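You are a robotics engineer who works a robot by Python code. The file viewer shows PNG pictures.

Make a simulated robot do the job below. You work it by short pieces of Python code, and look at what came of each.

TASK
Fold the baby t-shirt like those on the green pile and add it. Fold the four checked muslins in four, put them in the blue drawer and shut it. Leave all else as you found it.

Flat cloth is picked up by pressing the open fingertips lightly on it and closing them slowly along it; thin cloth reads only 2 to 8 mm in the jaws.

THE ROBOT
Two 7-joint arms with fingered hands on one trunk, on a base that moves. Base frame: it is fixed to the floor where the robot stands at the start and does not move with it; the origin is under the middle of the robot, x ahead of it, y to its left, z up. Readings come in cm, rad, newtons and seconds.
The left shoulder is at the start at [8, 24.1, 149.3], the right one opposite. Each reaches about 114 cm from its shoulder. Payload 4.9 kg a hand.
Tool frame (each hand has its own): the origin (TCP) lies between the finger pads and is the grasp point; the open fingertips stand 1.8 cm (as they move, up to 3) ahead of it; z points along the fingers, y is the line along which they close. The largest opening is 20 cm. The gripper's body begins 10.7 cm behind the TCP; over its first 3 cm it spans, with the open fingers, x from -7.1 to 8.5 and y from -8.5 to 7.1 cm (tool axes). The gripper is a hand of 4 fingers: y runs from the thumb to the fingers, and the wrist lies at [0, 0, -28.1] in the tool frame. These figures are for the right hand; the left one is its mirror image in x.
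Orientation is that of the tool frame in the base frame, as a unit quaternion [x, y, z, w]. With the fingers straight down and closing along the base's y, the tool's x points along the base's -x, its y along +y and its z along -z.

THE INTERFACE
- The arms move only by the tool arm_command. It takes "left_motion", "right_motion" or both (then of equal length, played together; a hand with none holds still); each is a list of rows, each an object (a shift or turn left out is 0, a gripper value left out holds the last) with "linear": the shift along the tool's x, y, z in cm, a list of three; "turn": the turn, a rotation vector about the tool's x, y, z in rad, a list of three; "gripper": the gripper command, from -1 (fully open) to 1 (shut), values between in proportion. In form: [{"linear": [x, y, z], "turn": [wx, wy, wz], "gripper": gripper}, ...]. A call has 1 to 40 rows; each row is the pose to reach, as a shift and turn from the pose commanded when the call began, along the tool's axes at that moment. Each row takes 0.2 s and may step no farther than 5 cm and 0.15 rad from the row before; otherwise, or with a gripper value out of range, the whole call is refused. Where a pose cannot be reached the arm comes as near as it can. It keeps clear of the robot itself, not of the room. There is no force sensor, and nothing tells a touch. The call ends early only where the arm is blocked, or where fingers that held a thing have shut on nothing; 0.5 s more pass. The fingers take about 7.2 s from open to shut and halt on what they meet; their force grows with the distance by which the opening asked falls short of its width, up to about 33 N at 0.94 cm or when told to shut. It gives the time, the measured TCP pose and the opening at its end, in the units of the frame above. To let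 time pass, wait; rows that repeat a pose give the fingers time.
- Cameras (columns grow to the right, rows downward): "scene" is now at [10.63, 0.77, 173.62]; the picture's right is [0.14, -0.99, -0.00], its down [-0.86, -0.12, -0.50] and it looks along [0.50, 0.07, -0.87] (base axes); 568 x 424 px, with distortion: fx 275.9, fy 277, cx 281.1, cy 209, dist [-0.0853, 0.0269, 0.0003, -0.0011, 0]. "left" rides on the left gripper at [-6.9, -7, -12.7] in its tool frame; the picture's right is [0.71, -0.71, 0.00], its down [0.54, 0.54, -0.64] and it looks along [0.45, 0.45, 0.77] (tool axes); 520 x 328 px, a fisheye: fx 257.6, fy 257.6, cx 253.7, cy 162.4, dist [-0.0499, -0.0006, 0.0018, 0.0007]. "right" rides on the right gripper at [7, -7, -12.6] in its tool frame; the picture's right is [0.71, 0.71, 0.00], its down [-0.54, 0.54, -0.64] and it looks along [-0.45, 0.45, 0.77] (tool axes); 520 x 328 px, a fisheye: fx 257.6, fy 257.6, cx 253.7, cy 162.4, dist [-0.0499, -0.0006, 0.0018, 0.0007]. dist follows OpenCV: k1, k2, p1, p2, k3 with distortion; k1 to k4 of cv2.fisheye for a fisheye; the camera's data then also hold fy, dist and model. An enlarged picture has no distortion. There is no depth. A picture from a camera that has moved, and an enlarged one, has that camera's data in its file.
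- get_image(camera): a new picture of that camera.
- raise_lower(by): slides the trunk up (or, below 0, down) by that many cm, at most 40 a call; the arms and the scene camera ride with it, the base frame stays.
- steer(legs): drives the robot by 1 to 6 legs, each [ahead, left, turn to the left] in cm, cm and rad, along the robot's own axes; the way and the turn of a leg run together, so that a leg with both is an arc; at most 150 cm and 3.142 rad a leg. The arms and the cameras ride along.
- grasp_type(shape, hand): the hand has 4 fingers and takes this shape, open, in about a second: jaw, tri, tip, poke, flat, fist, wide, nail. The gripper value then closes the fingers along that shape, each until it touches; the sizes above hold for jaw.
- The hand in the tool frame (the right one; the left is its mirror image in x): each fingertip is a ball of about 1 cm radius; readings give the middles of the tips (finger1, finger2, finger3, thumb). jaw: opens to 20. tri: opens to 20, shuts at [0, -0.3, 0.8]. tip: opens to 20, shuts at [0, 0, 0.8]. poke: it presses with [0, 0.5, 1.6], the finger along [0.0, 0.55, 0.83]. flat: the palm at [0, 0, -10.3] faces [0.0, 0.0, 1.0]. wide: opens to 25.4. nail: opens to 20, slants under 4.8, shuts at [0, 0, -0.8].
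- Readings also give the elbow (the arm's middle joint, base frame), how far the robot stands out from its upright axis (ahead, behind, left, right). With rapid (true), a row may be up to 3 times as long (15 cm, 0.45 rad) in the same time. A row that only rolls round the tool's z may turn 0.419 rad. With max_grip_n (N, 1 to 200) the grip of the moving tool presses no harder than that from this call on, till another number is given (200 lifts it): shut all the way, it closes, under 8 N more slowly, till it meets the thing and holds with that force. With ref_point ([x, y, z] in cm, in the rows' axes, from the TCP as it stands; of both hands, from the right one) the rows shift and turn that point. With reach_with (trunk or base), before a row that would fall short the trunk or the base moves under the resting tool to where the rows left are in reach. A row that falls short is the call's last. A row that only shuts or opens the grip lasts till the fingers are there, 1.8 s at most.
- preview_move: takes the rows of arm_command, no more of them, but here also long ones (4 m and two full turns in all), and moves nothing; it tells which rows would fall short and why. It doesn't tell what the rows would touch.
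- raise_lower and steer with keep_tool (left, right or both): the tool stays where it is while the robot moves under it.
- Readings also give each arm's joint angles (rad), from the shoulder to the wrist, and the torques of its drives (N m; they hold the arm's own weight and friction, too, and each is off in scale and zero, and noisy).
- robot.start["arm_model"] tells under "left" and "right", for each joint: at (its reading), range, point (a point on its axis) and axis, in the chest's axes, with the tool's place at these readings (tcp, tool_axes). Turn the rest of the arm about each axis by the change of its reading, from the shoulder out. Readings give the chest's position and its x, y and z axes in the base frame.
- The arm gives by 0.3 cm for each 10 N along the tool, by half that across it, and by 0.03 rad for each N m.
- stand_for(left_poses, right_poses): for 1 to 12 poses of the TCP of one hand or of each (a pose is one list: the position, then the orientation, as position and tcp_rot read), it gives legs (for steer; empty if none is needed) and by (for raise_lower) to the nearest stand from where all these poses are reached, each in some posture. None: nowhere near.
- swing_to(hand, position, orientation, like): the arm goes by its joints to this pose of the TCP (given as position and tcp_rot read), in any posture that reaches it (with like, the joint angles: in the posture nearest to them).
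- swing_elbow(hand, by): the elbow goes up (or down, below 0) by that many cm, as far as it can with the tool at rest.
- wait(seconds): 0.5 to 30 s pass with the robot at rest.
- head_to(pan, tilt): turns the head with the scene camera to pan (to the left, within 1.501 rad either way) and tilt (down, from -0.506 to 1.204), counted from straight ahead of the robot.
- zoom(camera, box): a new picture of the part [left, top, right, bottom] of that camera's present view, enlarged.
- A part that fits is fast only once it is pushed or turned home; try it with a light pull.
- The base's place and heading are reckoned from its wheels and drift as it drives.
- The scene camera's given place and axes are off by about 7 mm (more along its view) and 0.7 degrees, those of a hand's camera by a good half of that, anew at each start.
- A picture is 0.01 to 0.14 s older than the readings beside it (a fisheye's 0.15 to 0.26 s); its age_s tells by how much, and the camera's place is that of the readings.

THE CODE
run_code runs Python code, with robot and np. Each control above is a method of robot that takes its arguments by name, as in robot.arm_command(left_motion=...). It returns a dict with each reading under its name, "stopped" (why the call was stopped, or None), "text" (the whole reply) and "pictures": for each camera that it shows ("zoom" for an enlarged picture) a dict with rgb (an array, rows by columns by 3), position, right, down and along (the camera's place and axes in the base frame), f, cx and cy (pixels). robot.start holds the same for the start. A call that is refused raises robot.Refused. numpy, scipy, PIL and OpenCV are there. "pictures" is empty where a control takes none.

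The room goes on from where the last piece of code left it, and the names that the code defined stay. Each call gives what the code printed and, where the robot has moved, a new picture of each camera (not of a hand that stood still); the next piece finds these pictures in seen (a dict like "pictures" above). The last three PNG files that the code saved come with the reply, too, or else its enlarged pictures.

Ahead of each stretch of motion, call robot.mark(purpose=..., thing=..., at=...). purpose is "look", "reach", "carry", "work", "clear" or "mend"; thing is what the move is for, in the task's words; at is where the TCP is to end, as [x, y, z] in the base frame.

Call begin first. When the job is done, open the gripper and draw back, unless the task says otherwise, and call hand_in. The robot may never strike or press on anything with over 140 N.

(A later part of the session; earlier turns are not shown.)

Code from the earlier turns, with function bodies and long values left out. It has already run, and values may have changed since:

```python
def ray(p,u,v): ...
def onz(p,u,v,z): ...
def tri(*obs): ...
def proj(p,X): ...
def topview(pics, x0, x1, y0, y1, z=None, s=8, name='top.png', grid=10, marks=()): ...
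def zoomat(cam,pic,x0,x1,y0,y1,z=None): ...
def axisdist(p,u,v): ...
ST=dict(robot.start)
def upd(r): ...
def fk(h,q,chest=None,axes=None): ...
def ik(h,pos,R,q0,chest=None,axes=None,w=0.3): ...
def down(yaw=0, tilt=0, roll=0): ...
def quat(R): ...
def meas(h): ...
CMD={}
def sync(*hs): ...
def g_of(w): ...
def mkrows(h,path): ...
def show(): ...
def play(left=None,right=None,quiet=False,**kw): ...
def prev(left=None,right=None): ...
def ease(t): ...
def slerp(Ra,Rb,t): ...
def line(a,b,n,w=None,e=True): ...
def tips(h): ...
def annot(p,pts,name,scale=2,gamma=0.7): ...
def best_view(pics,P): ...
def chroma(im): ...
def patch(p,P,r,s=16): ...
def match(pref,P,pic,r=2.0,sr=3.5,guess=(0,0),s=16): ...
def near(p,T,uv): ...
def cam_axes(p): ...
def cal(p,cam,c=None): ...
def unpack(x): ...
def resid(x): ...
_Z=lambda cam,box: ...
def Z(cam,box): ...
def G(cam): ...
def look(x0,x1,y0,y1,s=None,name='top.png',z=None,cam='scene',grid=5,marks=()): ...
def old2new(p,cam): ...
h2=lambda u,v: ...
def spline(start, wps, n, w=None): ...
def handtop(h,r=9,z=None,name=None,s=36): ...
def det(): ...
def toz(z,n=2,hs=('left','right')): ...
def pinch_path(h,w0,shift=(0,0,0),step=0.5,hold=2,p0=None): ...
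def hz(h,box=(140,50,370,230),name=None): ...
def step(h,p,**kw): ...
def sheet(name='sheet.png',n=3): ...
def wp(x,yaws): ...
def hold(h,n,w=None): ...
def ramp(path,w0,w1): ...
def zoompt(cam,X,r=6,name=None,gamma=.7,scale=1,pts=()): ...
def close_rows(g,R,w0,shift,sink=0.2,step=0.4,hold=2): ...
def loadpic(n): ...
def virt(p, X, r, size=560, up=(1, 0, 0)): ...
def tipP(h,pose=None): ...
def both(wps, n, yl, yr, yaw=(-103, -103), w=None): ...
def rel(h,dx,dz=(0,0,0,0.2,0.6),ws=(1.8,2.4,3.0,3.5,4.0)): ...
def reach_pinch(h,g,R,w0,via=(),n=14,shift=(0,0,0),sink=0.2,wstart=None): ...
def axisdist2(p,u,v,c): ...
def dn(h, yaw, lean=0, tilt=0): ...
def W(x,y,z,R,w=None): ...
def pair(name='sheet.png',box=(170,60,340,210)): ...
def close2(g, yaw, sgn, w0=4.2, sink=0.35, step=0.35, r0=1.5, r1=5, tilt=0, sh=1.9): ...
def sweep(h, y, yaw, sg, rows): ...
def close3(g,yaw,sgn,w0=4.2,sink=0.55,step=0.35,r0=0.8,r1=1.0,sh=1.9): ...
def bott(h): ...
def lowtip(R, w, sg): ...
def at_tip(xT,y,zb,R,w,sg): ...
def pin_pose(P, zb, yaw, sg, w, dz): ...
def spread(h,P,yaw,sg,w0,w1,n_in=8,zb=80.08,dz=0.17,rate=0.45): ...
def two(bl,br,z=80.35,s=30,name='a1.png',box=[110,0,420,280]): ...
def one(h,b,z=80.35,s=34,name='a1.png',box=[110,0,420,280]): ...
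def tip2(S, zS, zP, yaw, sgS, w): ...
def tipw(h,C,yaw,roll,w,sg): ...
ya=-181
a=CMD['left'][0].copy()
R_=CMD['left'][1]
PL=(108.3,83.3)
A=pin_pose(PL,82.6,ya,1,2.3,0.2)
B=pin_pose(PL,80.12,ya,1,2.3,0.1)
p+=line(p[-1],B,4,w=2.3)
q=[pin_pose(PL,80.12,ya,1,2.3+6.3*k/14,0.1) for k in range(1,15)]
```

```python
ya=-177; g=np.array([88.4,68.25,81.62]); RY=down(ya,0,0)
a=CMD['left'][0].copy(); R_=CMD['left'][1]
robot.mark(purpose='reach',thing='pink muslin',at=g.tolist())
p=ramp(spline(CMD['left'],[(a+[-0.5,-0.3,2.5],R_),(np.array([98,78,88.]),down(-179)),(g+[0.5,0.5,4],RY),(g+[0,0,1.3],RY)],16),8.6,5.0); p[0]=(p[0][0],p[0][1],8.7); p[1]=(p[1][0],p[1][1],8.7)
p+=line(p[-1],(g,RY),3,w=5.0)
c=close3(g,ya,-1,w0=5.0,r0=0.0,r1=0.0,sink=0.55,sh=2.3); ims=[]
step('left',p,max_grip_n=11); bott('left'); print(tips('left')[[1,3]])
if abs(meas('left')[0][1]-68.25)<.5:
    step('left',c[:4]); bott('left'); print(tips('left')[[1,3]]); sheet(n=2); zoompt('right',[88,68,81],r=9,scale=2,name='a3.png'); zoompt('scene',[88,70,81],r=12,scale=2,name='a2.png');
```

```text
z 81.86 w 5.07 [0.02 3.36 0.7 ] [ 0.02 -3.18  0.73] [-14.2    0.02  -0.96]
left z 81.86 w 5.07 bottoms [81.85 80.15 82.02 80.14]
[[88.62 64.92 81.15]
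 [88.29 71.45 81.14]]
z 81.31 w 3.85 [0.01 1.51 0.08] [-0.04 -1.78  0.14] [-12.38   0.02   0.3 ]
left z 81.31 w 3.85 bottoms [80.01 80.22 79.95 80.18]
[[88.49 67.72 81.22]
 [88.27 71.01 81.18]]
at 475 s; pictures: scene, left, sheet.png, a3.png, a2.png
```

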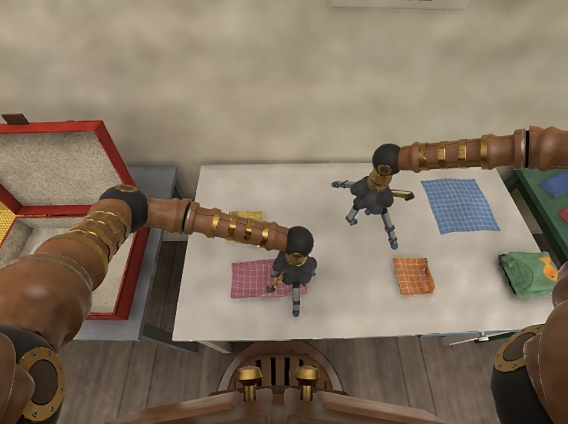

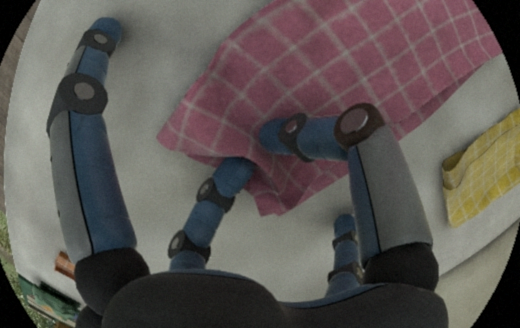

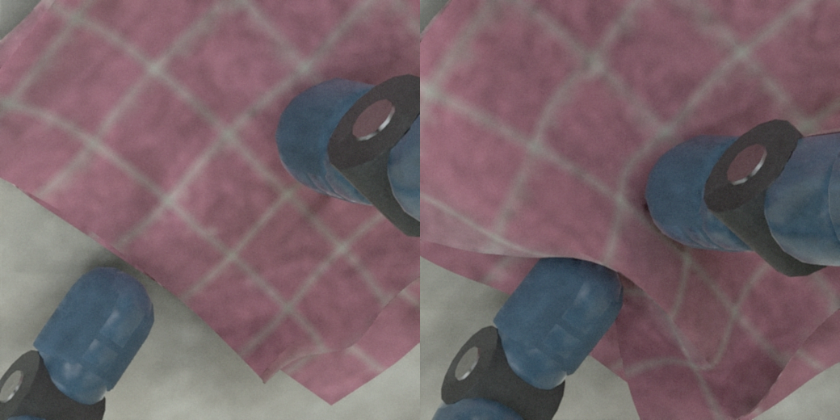

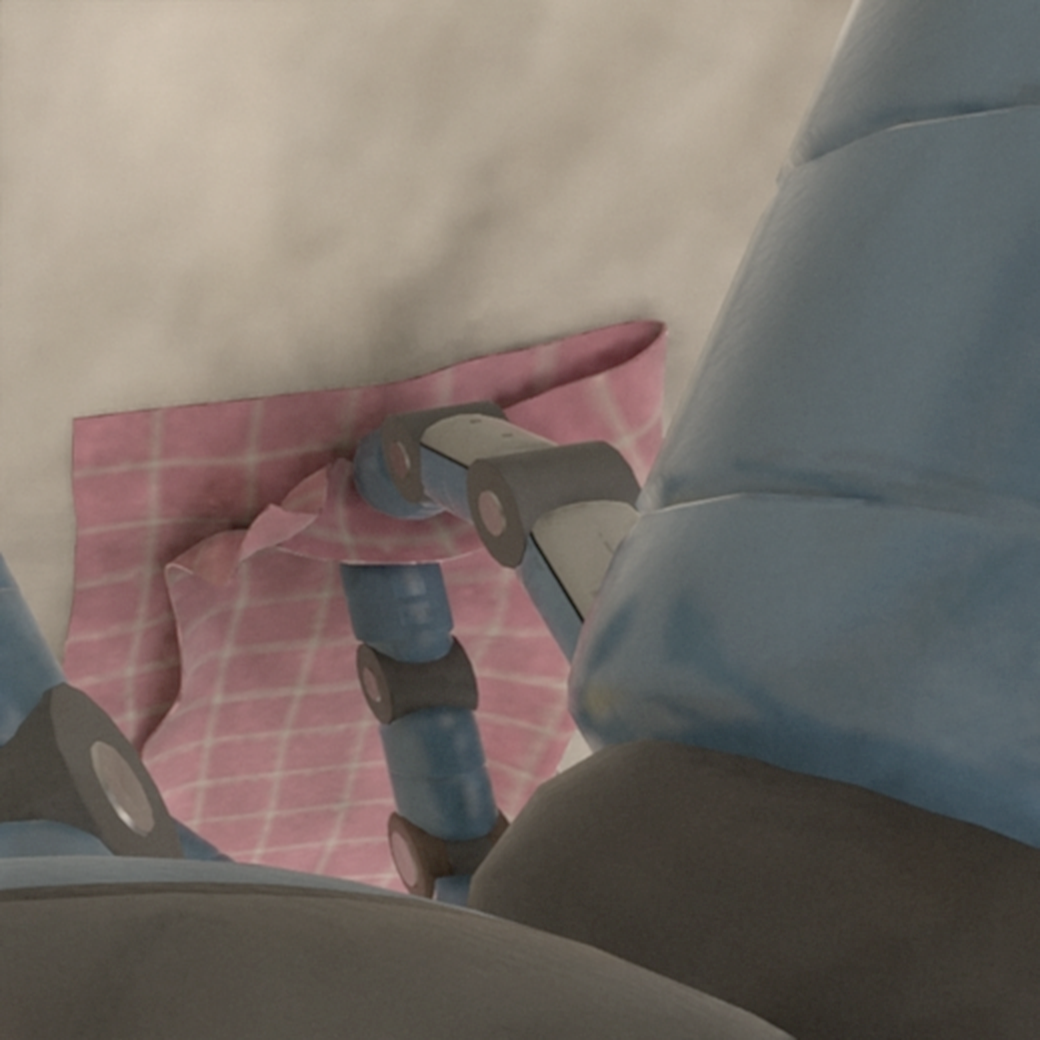

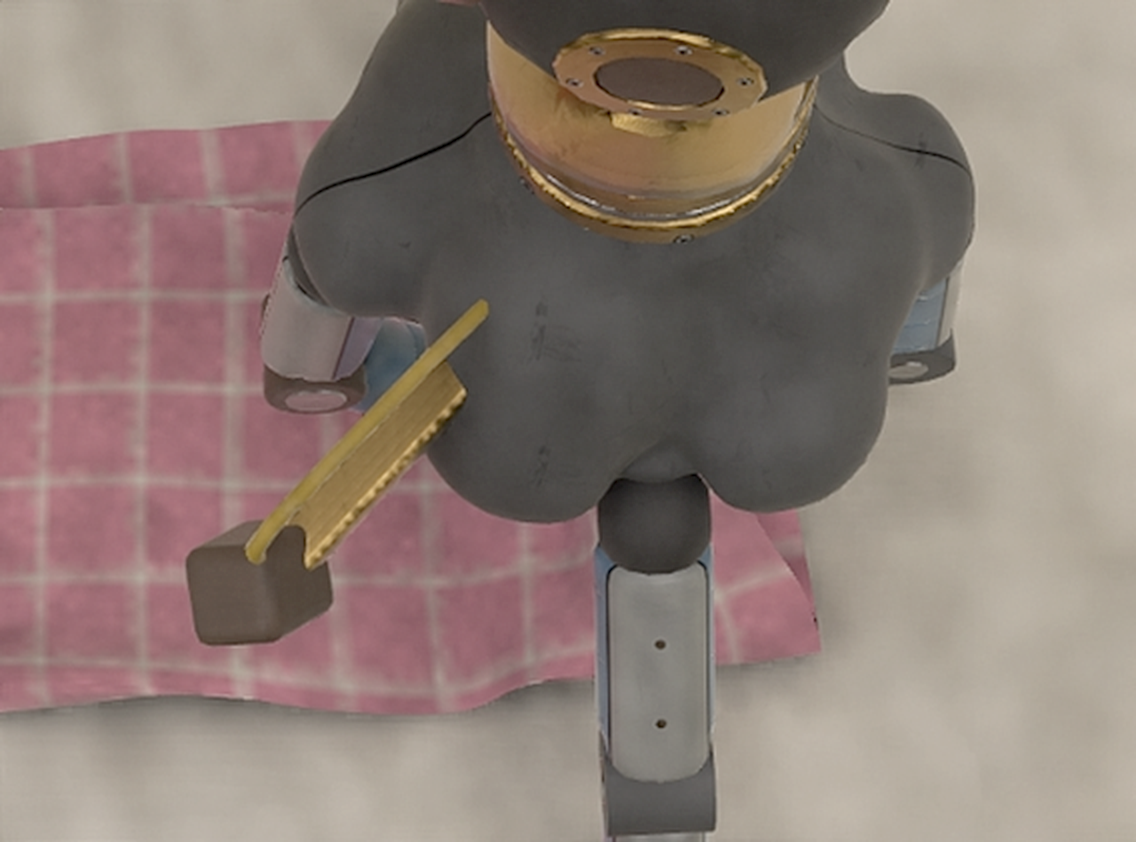

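```python
robot.mark(purpose='mend',thing='pink muslin',at=g.tolist())
a=CMD['left'][0].copy(); g=np.array([88.4,68.45,81.58]); RY=down(ya,0,1.6)
p=[(a+[0,0,0.8],down(ya,0,0),3.8),(a+[0,-0.2,1.4],down(ya,0,0),4.2),(g+[0,0.4,1.0],down(ya,0,0.5),4.7),(g+[0,0.1,1.0],RY,5.3),(g+[0,0,0.9],RY,5.3)]
p+=line(p[-1],(g,RY),3,w=5.3)
def close4(g,yaw,sgn,w0=5.3,rolls=(1.6,1.6,1.6,1.4,1.0,0.6,0.3),sink=0.6,step=0.35):
    # rolls: how much lower the outer tip is held (deg); sgn: side of the inner tip
    out=[]; n=int((w0-1.35)/step+1e-6); d=sgn*down(yaw)[:,1]; sh=(w0-1.6)/2+0.6
    for k in range(1,n+1):
        w=w0-k*step; f=min(1,(w0-w)/(w0-1.6)); ro=rolls[min(k-1,len(rolls)-1)]
        out.append((g+d*sh*f+[0,0,-sink*min(1,k/3)],down(yaw,0,-sgn*ro),w))
    return out+[(out[-1][0],out[-1][1],0.0)]*2
c=close4(g,ya,-1); ims=[]
step('left',p); bott('left'); print(tips('left')[[1,3]])
step('left',c[:4]); bott('left'); print(tips('left')[[1,3]]); sheet(n=2); zoompt('right',[88,68,81],r=9,scale=2,name='a3.png');
```

```text
z 81.92 w 5.33 [-0.1   3.51  0.7 ] [-0.04 -3.6   0.87] [-14.64   0.03  -1.25]
left z 81.92 w 5.33 bottoms [82.19 80.14 82.23 80.14]
[[88.44 64.85 81.14]
 [88.15 71.95 81.14]]
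z 81.31 w 4.25 [0.03 1.82 0.18] [ 0.02 -1.96  0.24] [-12.62  -0.04   0.08]
left z 81.31 w 4.25 bottoms [80.25 80.07 80.26 80.14]
[[88.5  67.58 81.07]
 [88.3  71.36 81.14]]
at 479 s; pictures: scene, left, sheet.png, a3.png
```

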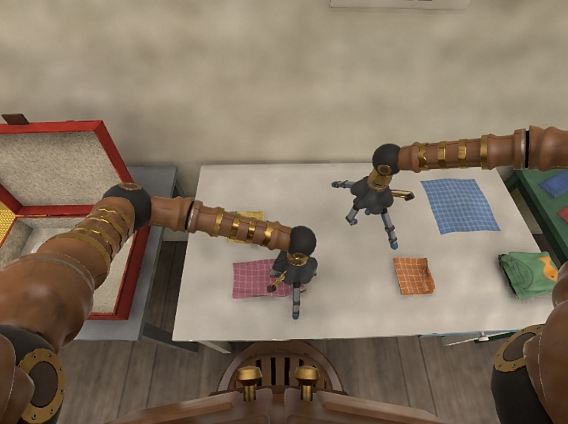

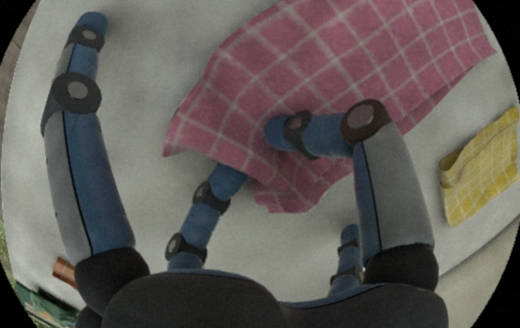

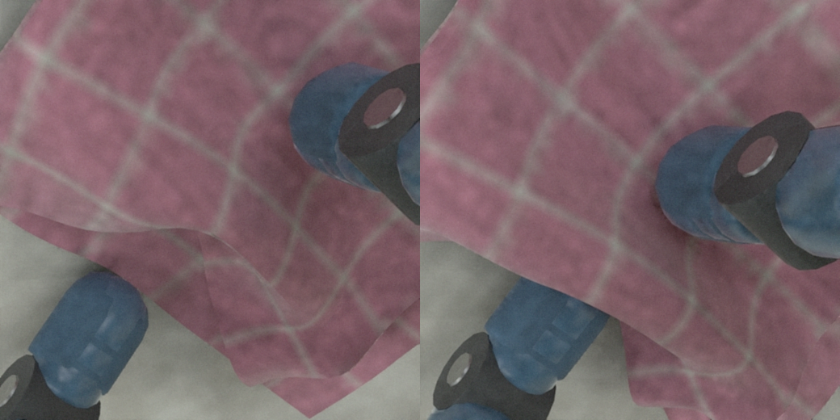

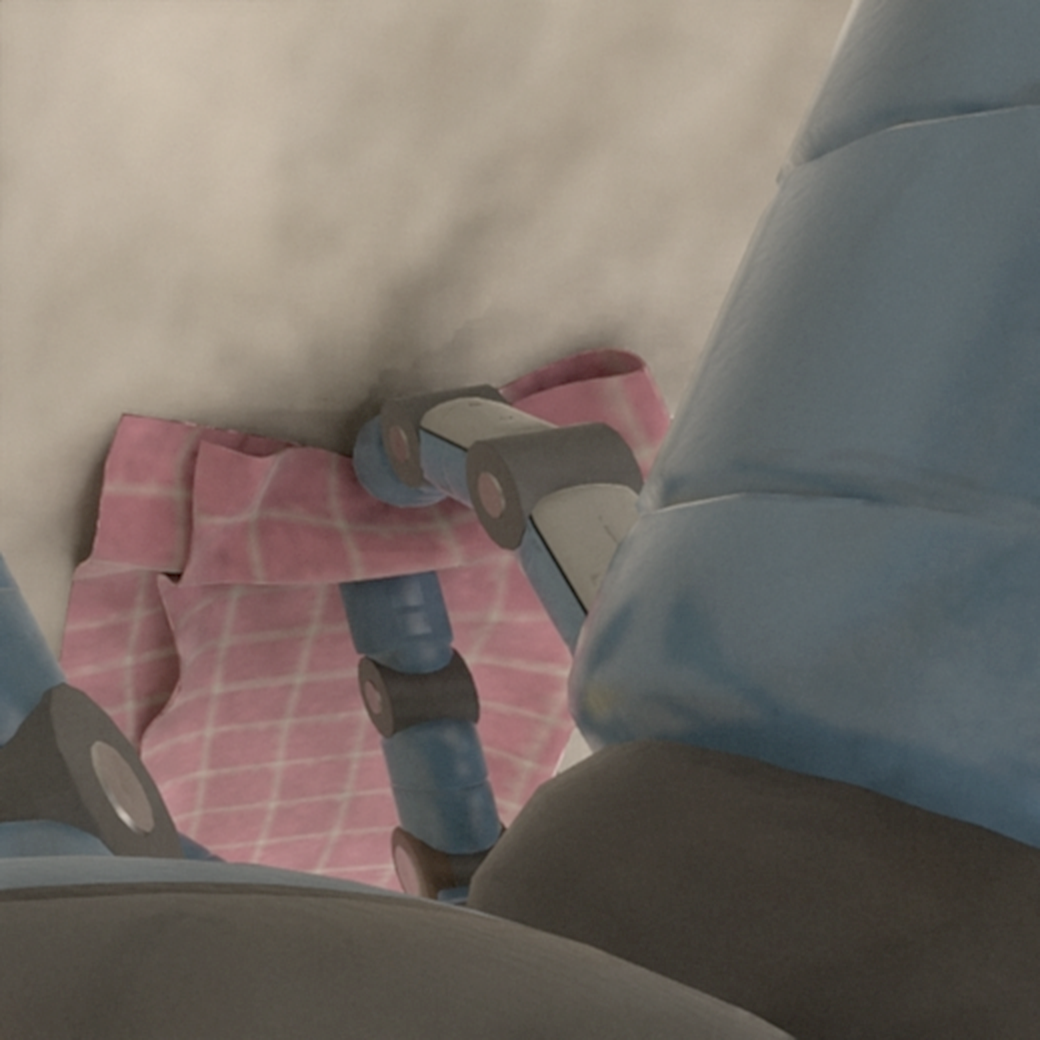

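```python
step('left',c[4:]); bott('left')
a=CMD['left'][0].copy(); print(a)
robot.mark(purpose='work',thing='pink muslin',at=[87.6,85,83.6])
p=spline(CMD['left'],[(a+[0,0.9,2.6],down(ya,0,0)),(a+[-0.1,2.8,5.0],down(ya,0,-4))],6)
step('left',p); sheet(n=4); zoompt('right',[88,72,82],r=10,scale=2,name='a3.png');
```

```text
z 81.37 w 2.18 [0.04 0.96 0.19] [ 0.04 -0.92  0.17] [-11.71   0.16   0.46]
left z 81.37 w 2.18 bottoms [79.91 80.18 79.89 80.2 ]
[88.27 70.9  80.98]
z 86.00 w 1.63 [-0.02  0.91  0.32] [ 0.04 -1.13  0.39] [-11.56   0.03   0.6 ]
at 483 s; pictures: scene, left, sheet.png, a3.png
```

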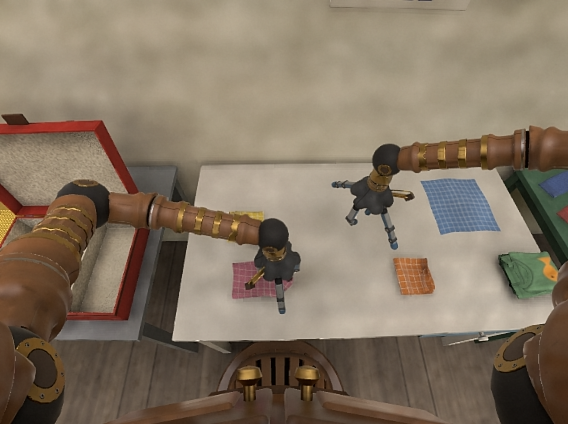

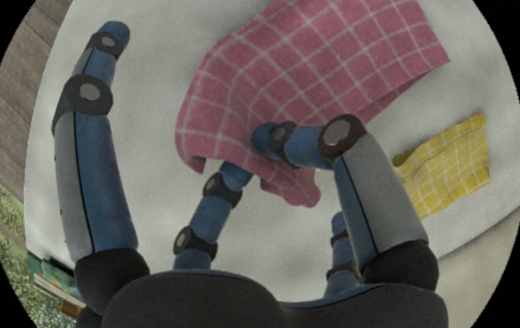

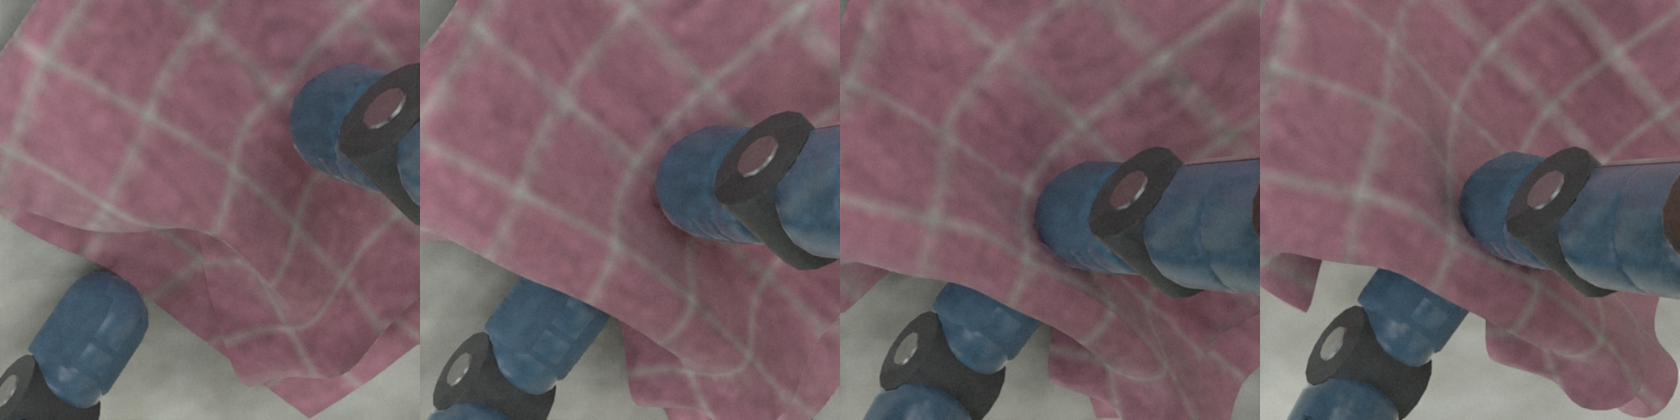

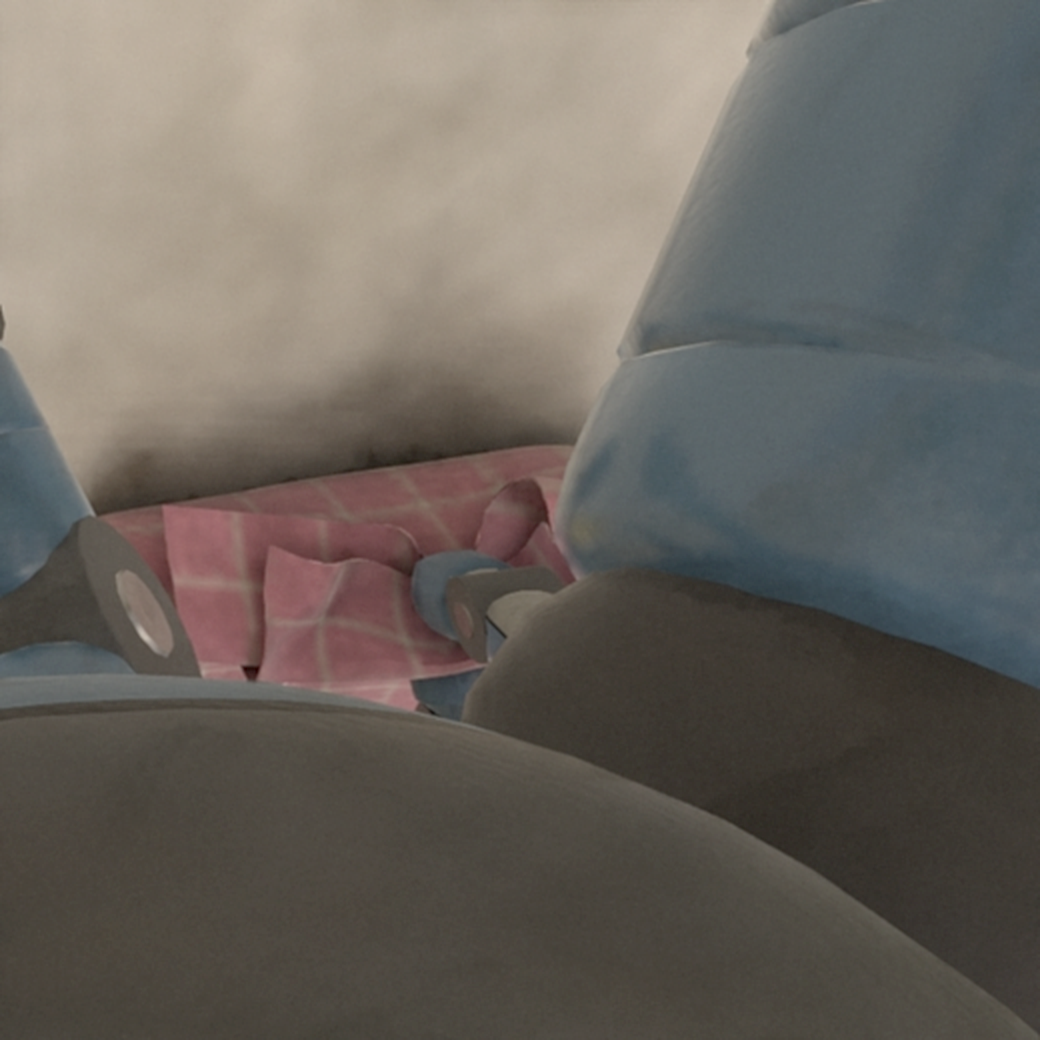

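```python
p=spline(CMD['left'],[(np.array([88.0,77.5,87.7]),down(ya,0,-10)),(np.array([87.7,82.2,86.5]),down(ya,0,-18)),(np.array([87.5,84.9,83.6]),down(ya,0,-18))],11)
play(left=p,quiet=True); bott('left'); one('left',(78,100,72,98),name='a1.png',z=80.3); look(78,100,72,98,z=80.5,grid=2,s=32);
```

```text
left z 83.57 w 1.63 bottoms [82.06 82.55 81.94 81.85]
scale 32
at 485 s; pictures: scene, left, a1.png, top.png
```

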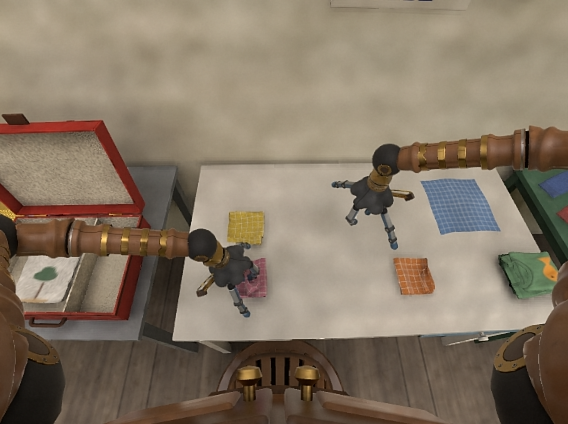

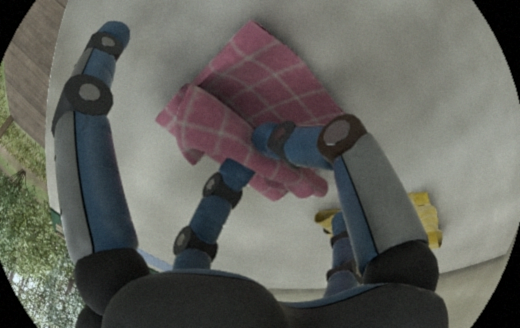

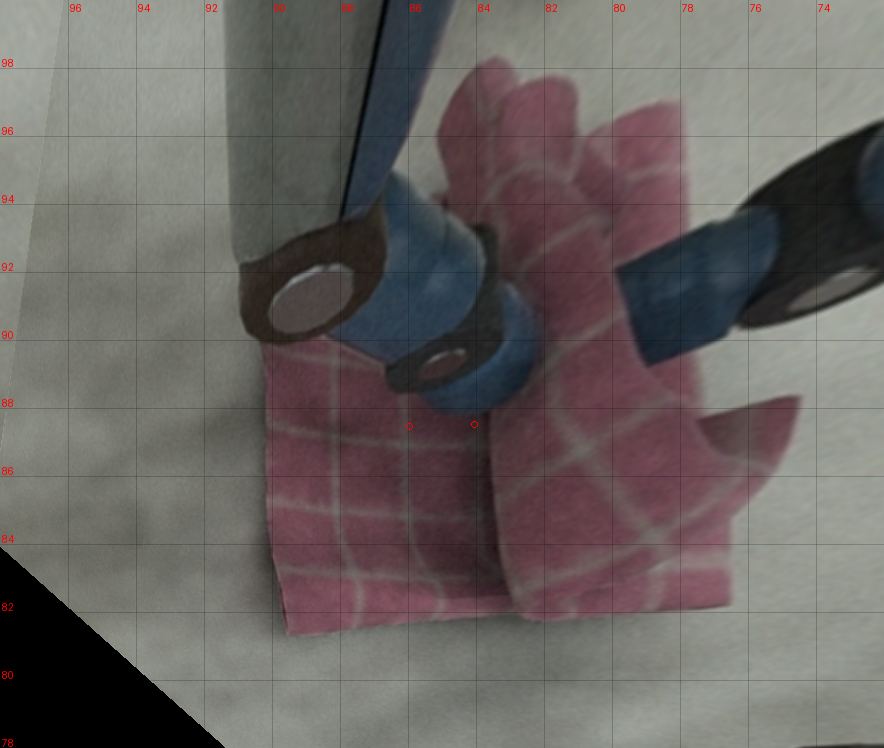

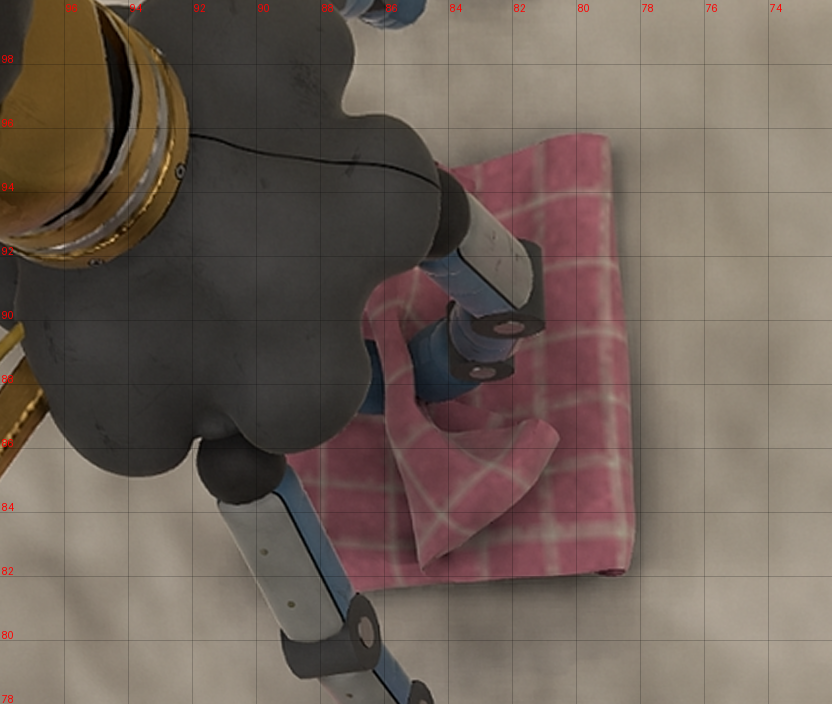

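```python
T0=tips('left')[1]; print(T0)
rows=[(0.1,-0.1,-16,2.0),(0.3,-0.1,-12,2.4),(0.7,0.0,-7,2.7),(1.3,0.2,-3,2.7),(2.0,0.7,0,2.7),(2.3,1.6,0,2.7),(1.6,2.4,0,2.5)]
p=[tipw('left',[87.5,T0[1]+dy,T0[2]+dz],ya,ro,w,+1) for dy,dz,ro,w in rows]
PL=(88.0,80.0)
A=pin_pose(PL,83.0,ya,1,2.0,0.1); B=pin_pose(PL,80.12,ya,1,2.0,0.1)
p2=ramp(spline(p[-1],[(A[0]+[0,1.0,1.8],A[1]),(A[0],A[1])],7),2.5,2.0)
robot.mark(purpose='clear',thing='pink muslin',at=p[-1][0].tolist())
play(left=p,quiet=True)
robot.mark(purpose='work',thing='pink muslin',at=[87.7,85.5,82])
play(left=p2,quiet=True); bott('left'); print(tips('left')[[1,3]]); one('left',(78,100,72,98),name='a1.png',z=80.8); zoompt('scene',[88,85,81],r=12,scale=2,name='a2.png');
```

```text
[87.5  84.05 83.55]
left z 84.90 w 1.96 bottoms [85.11 83.05 85.26 83.12]
[[88.05 79.93 84.05]
 [87.88 83.94 84.12]]
at 489 s; pictures: scene, left, a1.png, a2.png
```

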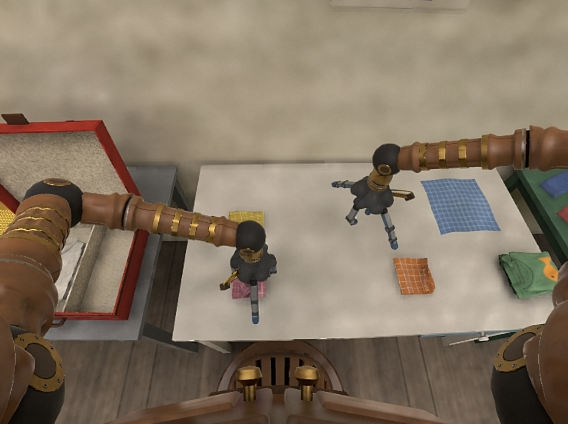

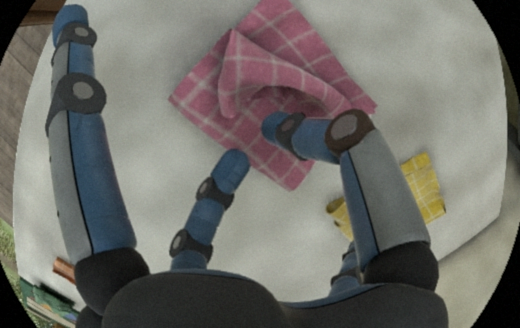

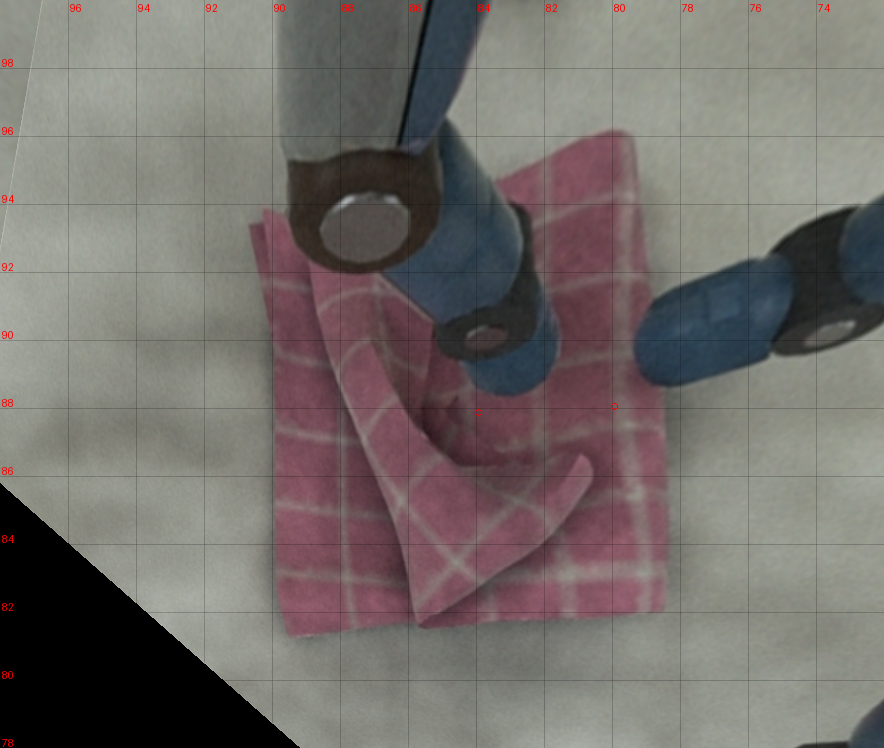

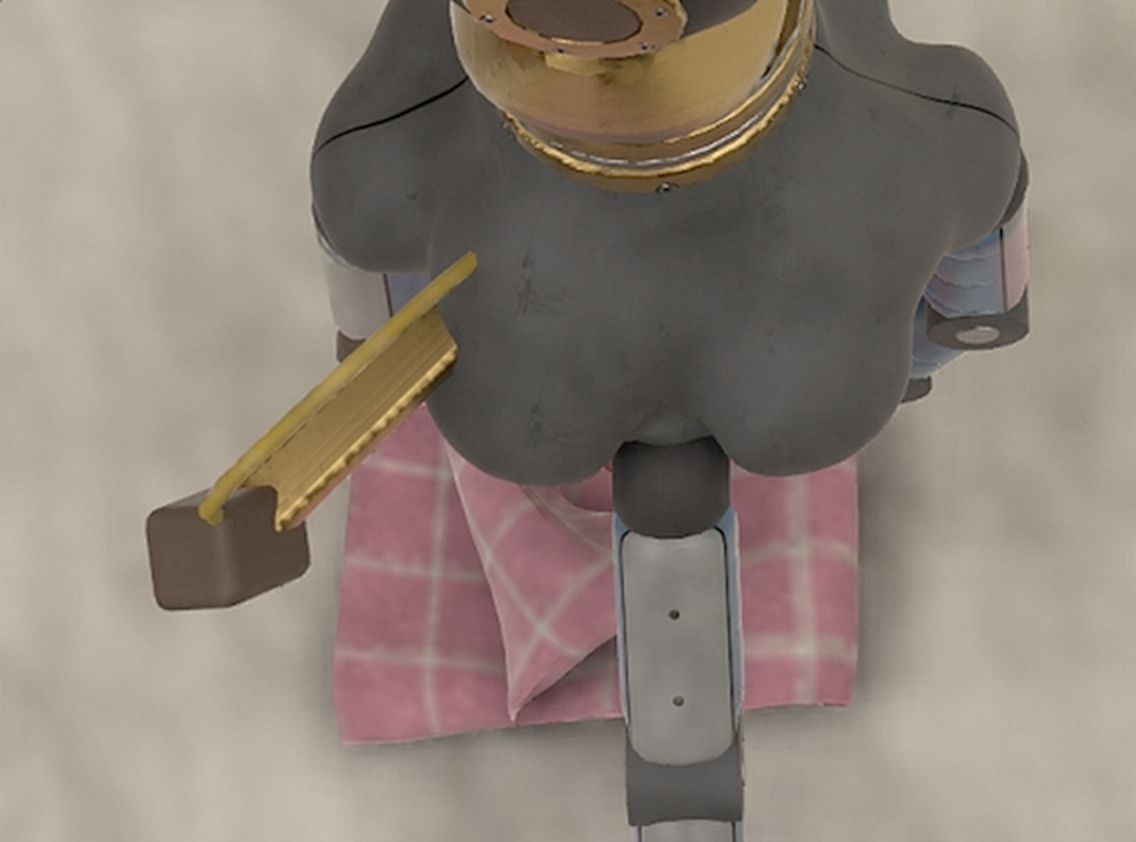

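```python
ya=-168; PL=(88.7,80.1)
B=pin_pose(PL,80.12,ya,1,2.0,0.12)
q=[pin_pose(PL,80.12,ya,1,2.0+7.2*k/16,0.12) for k in range(1,17)]
play(left=line(CMD['left'],B,6,w=2.0)+q,quiet=True); bott('left'); print(tips('left')[[1,3]]); one('left',(78,100,72,98),name='a1.png',z=80.5); zoompt('scene',[88,85,81],r=12,scale=2,name='a2.png');
```

```text
left z 82.09 w 9.36 bottoms [82.38 80.26 82.45 80.38]
[[88.72 80.08 81.26]
 [86.4  91.01 81.38]]
at 494 s; pictures: scene, left, a1.png, a2.png
```

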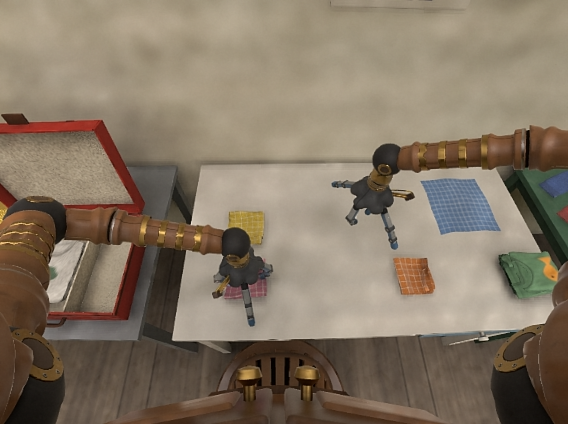

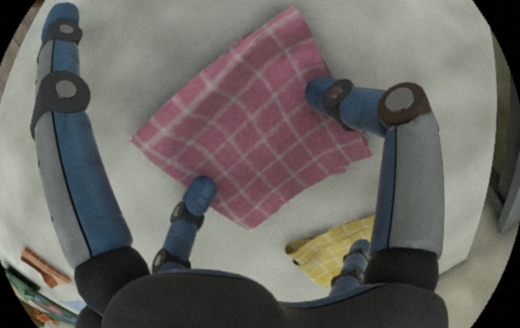

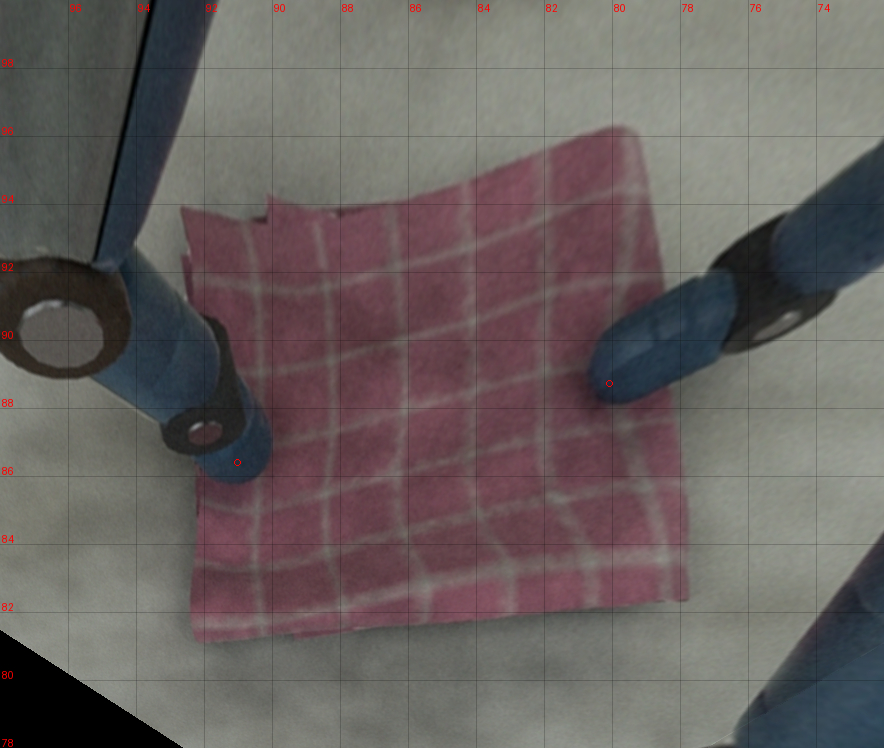

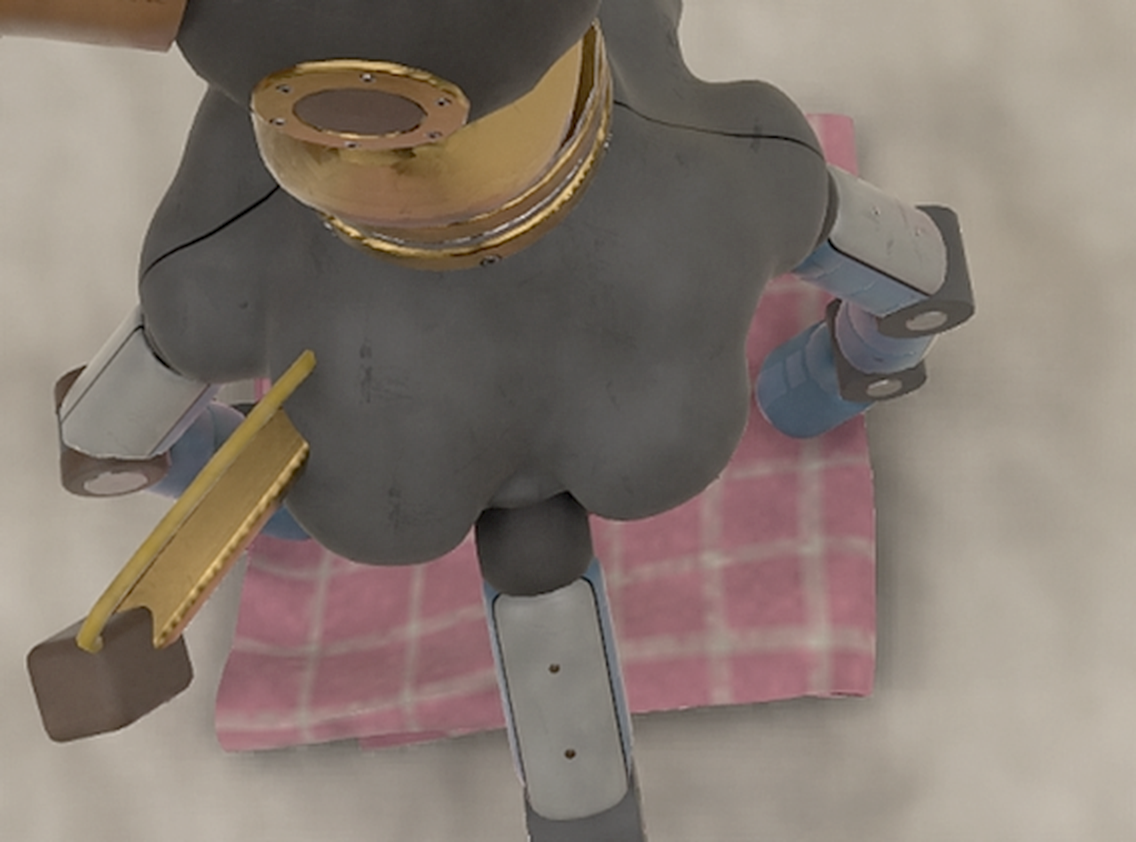

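```python
a=CMD['left'][0].copy(); R_=CMD['left'][1]
robot.mark(purpose='clear',thing='pink muslin',at=[94,94,94])
p=ramp(spline(CMD['left'],[(a+[0,0,2.5],R_),(np.array([94,94,94.]),down(-125))],12),9.2,7.0); p[0]=(p[0][0],p[0][1],9.3); p[1]=(p[1][0],p[1][1],9.4);  p[2]=(p[2][0],p[2][1],9.4)
r=play(left=p,quiet=True)
if not r['stopped']:
    look(76,120,70,100,z=80.5,grid=2,s=20,name='a1.png')
    robot.mark(purpose='reach',thing='blue muslin',at=[97.5,24,94])
    r=upd(robot.steer(legs=[[3.4,-70,0]])); print(r['stopped'],ST['robot x, y, heading']); sync(); show()
    look(74,140,-30,40,z=80.15,grid=2,s=14);
```

```text
scale 20
None [50.12, 4.03, 0.007]
left pos [97.48 24.3  94.01] err [0. 0. 0.] w 6.96 q [ 1.07  1.17 -2.05  2.18  0.96 -1.44  0.63] elb [80.7, 61.7, 129.8]
right pos [109.48 -23.78  93.05] err [0. 0. 0.] w 4.22 q [ 0.87  1.54 -2.2   1.87  1.32 -0.98 -1.09] elb [89.8, -52.0, 145.0]
scale 14
at 501 s; pictures: scene, right, left, a1.png, top.png
```

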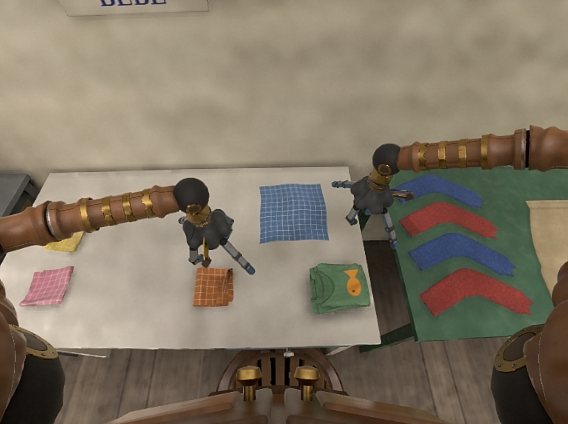

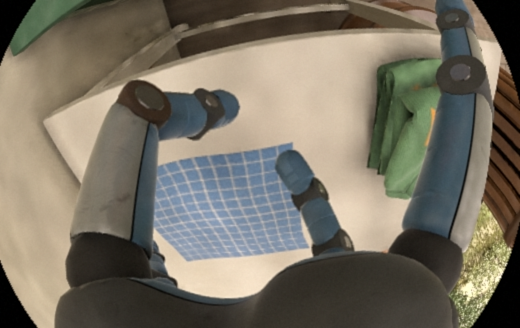

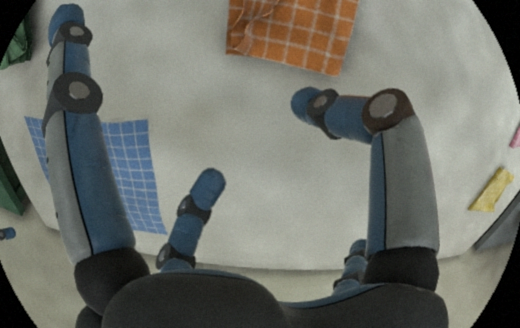

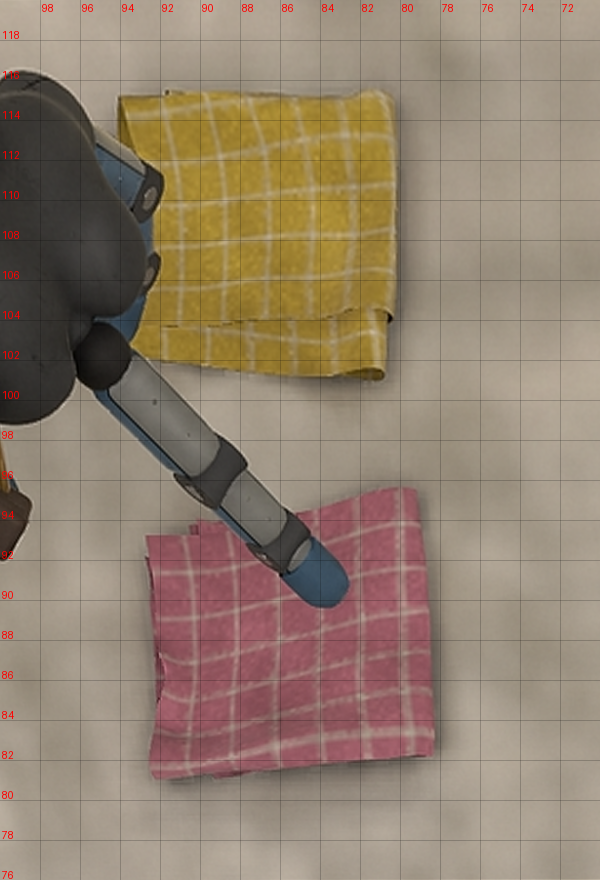

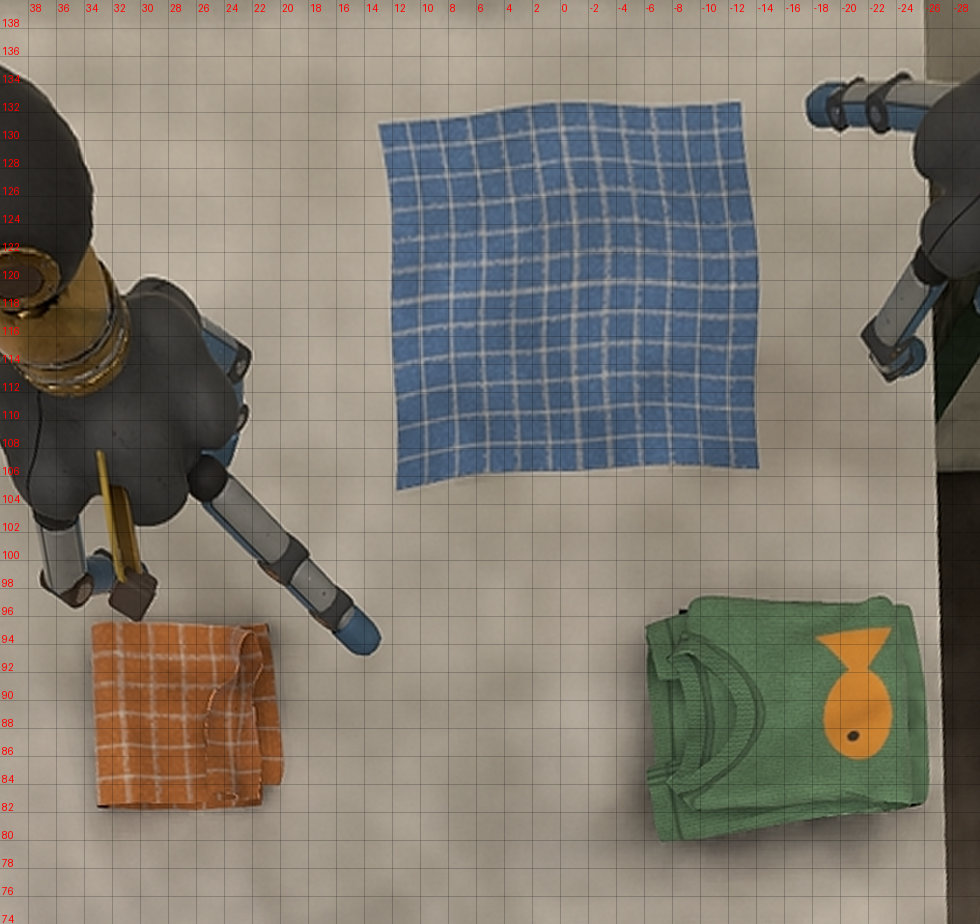

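```python
look(120,160,-45,25,z=80.02,grid=2,s=15,name='a1.png')
zw=zoompt('scene',[142,-27,70],r=25,scale=2,name='a2.png')
zw2=zoompt('right',[142,-20,78],r=18,scale=2,name='a3.png')
```

```text
scale 15
at 501 s; pictures: a1.png, a2.png, a3.png
```

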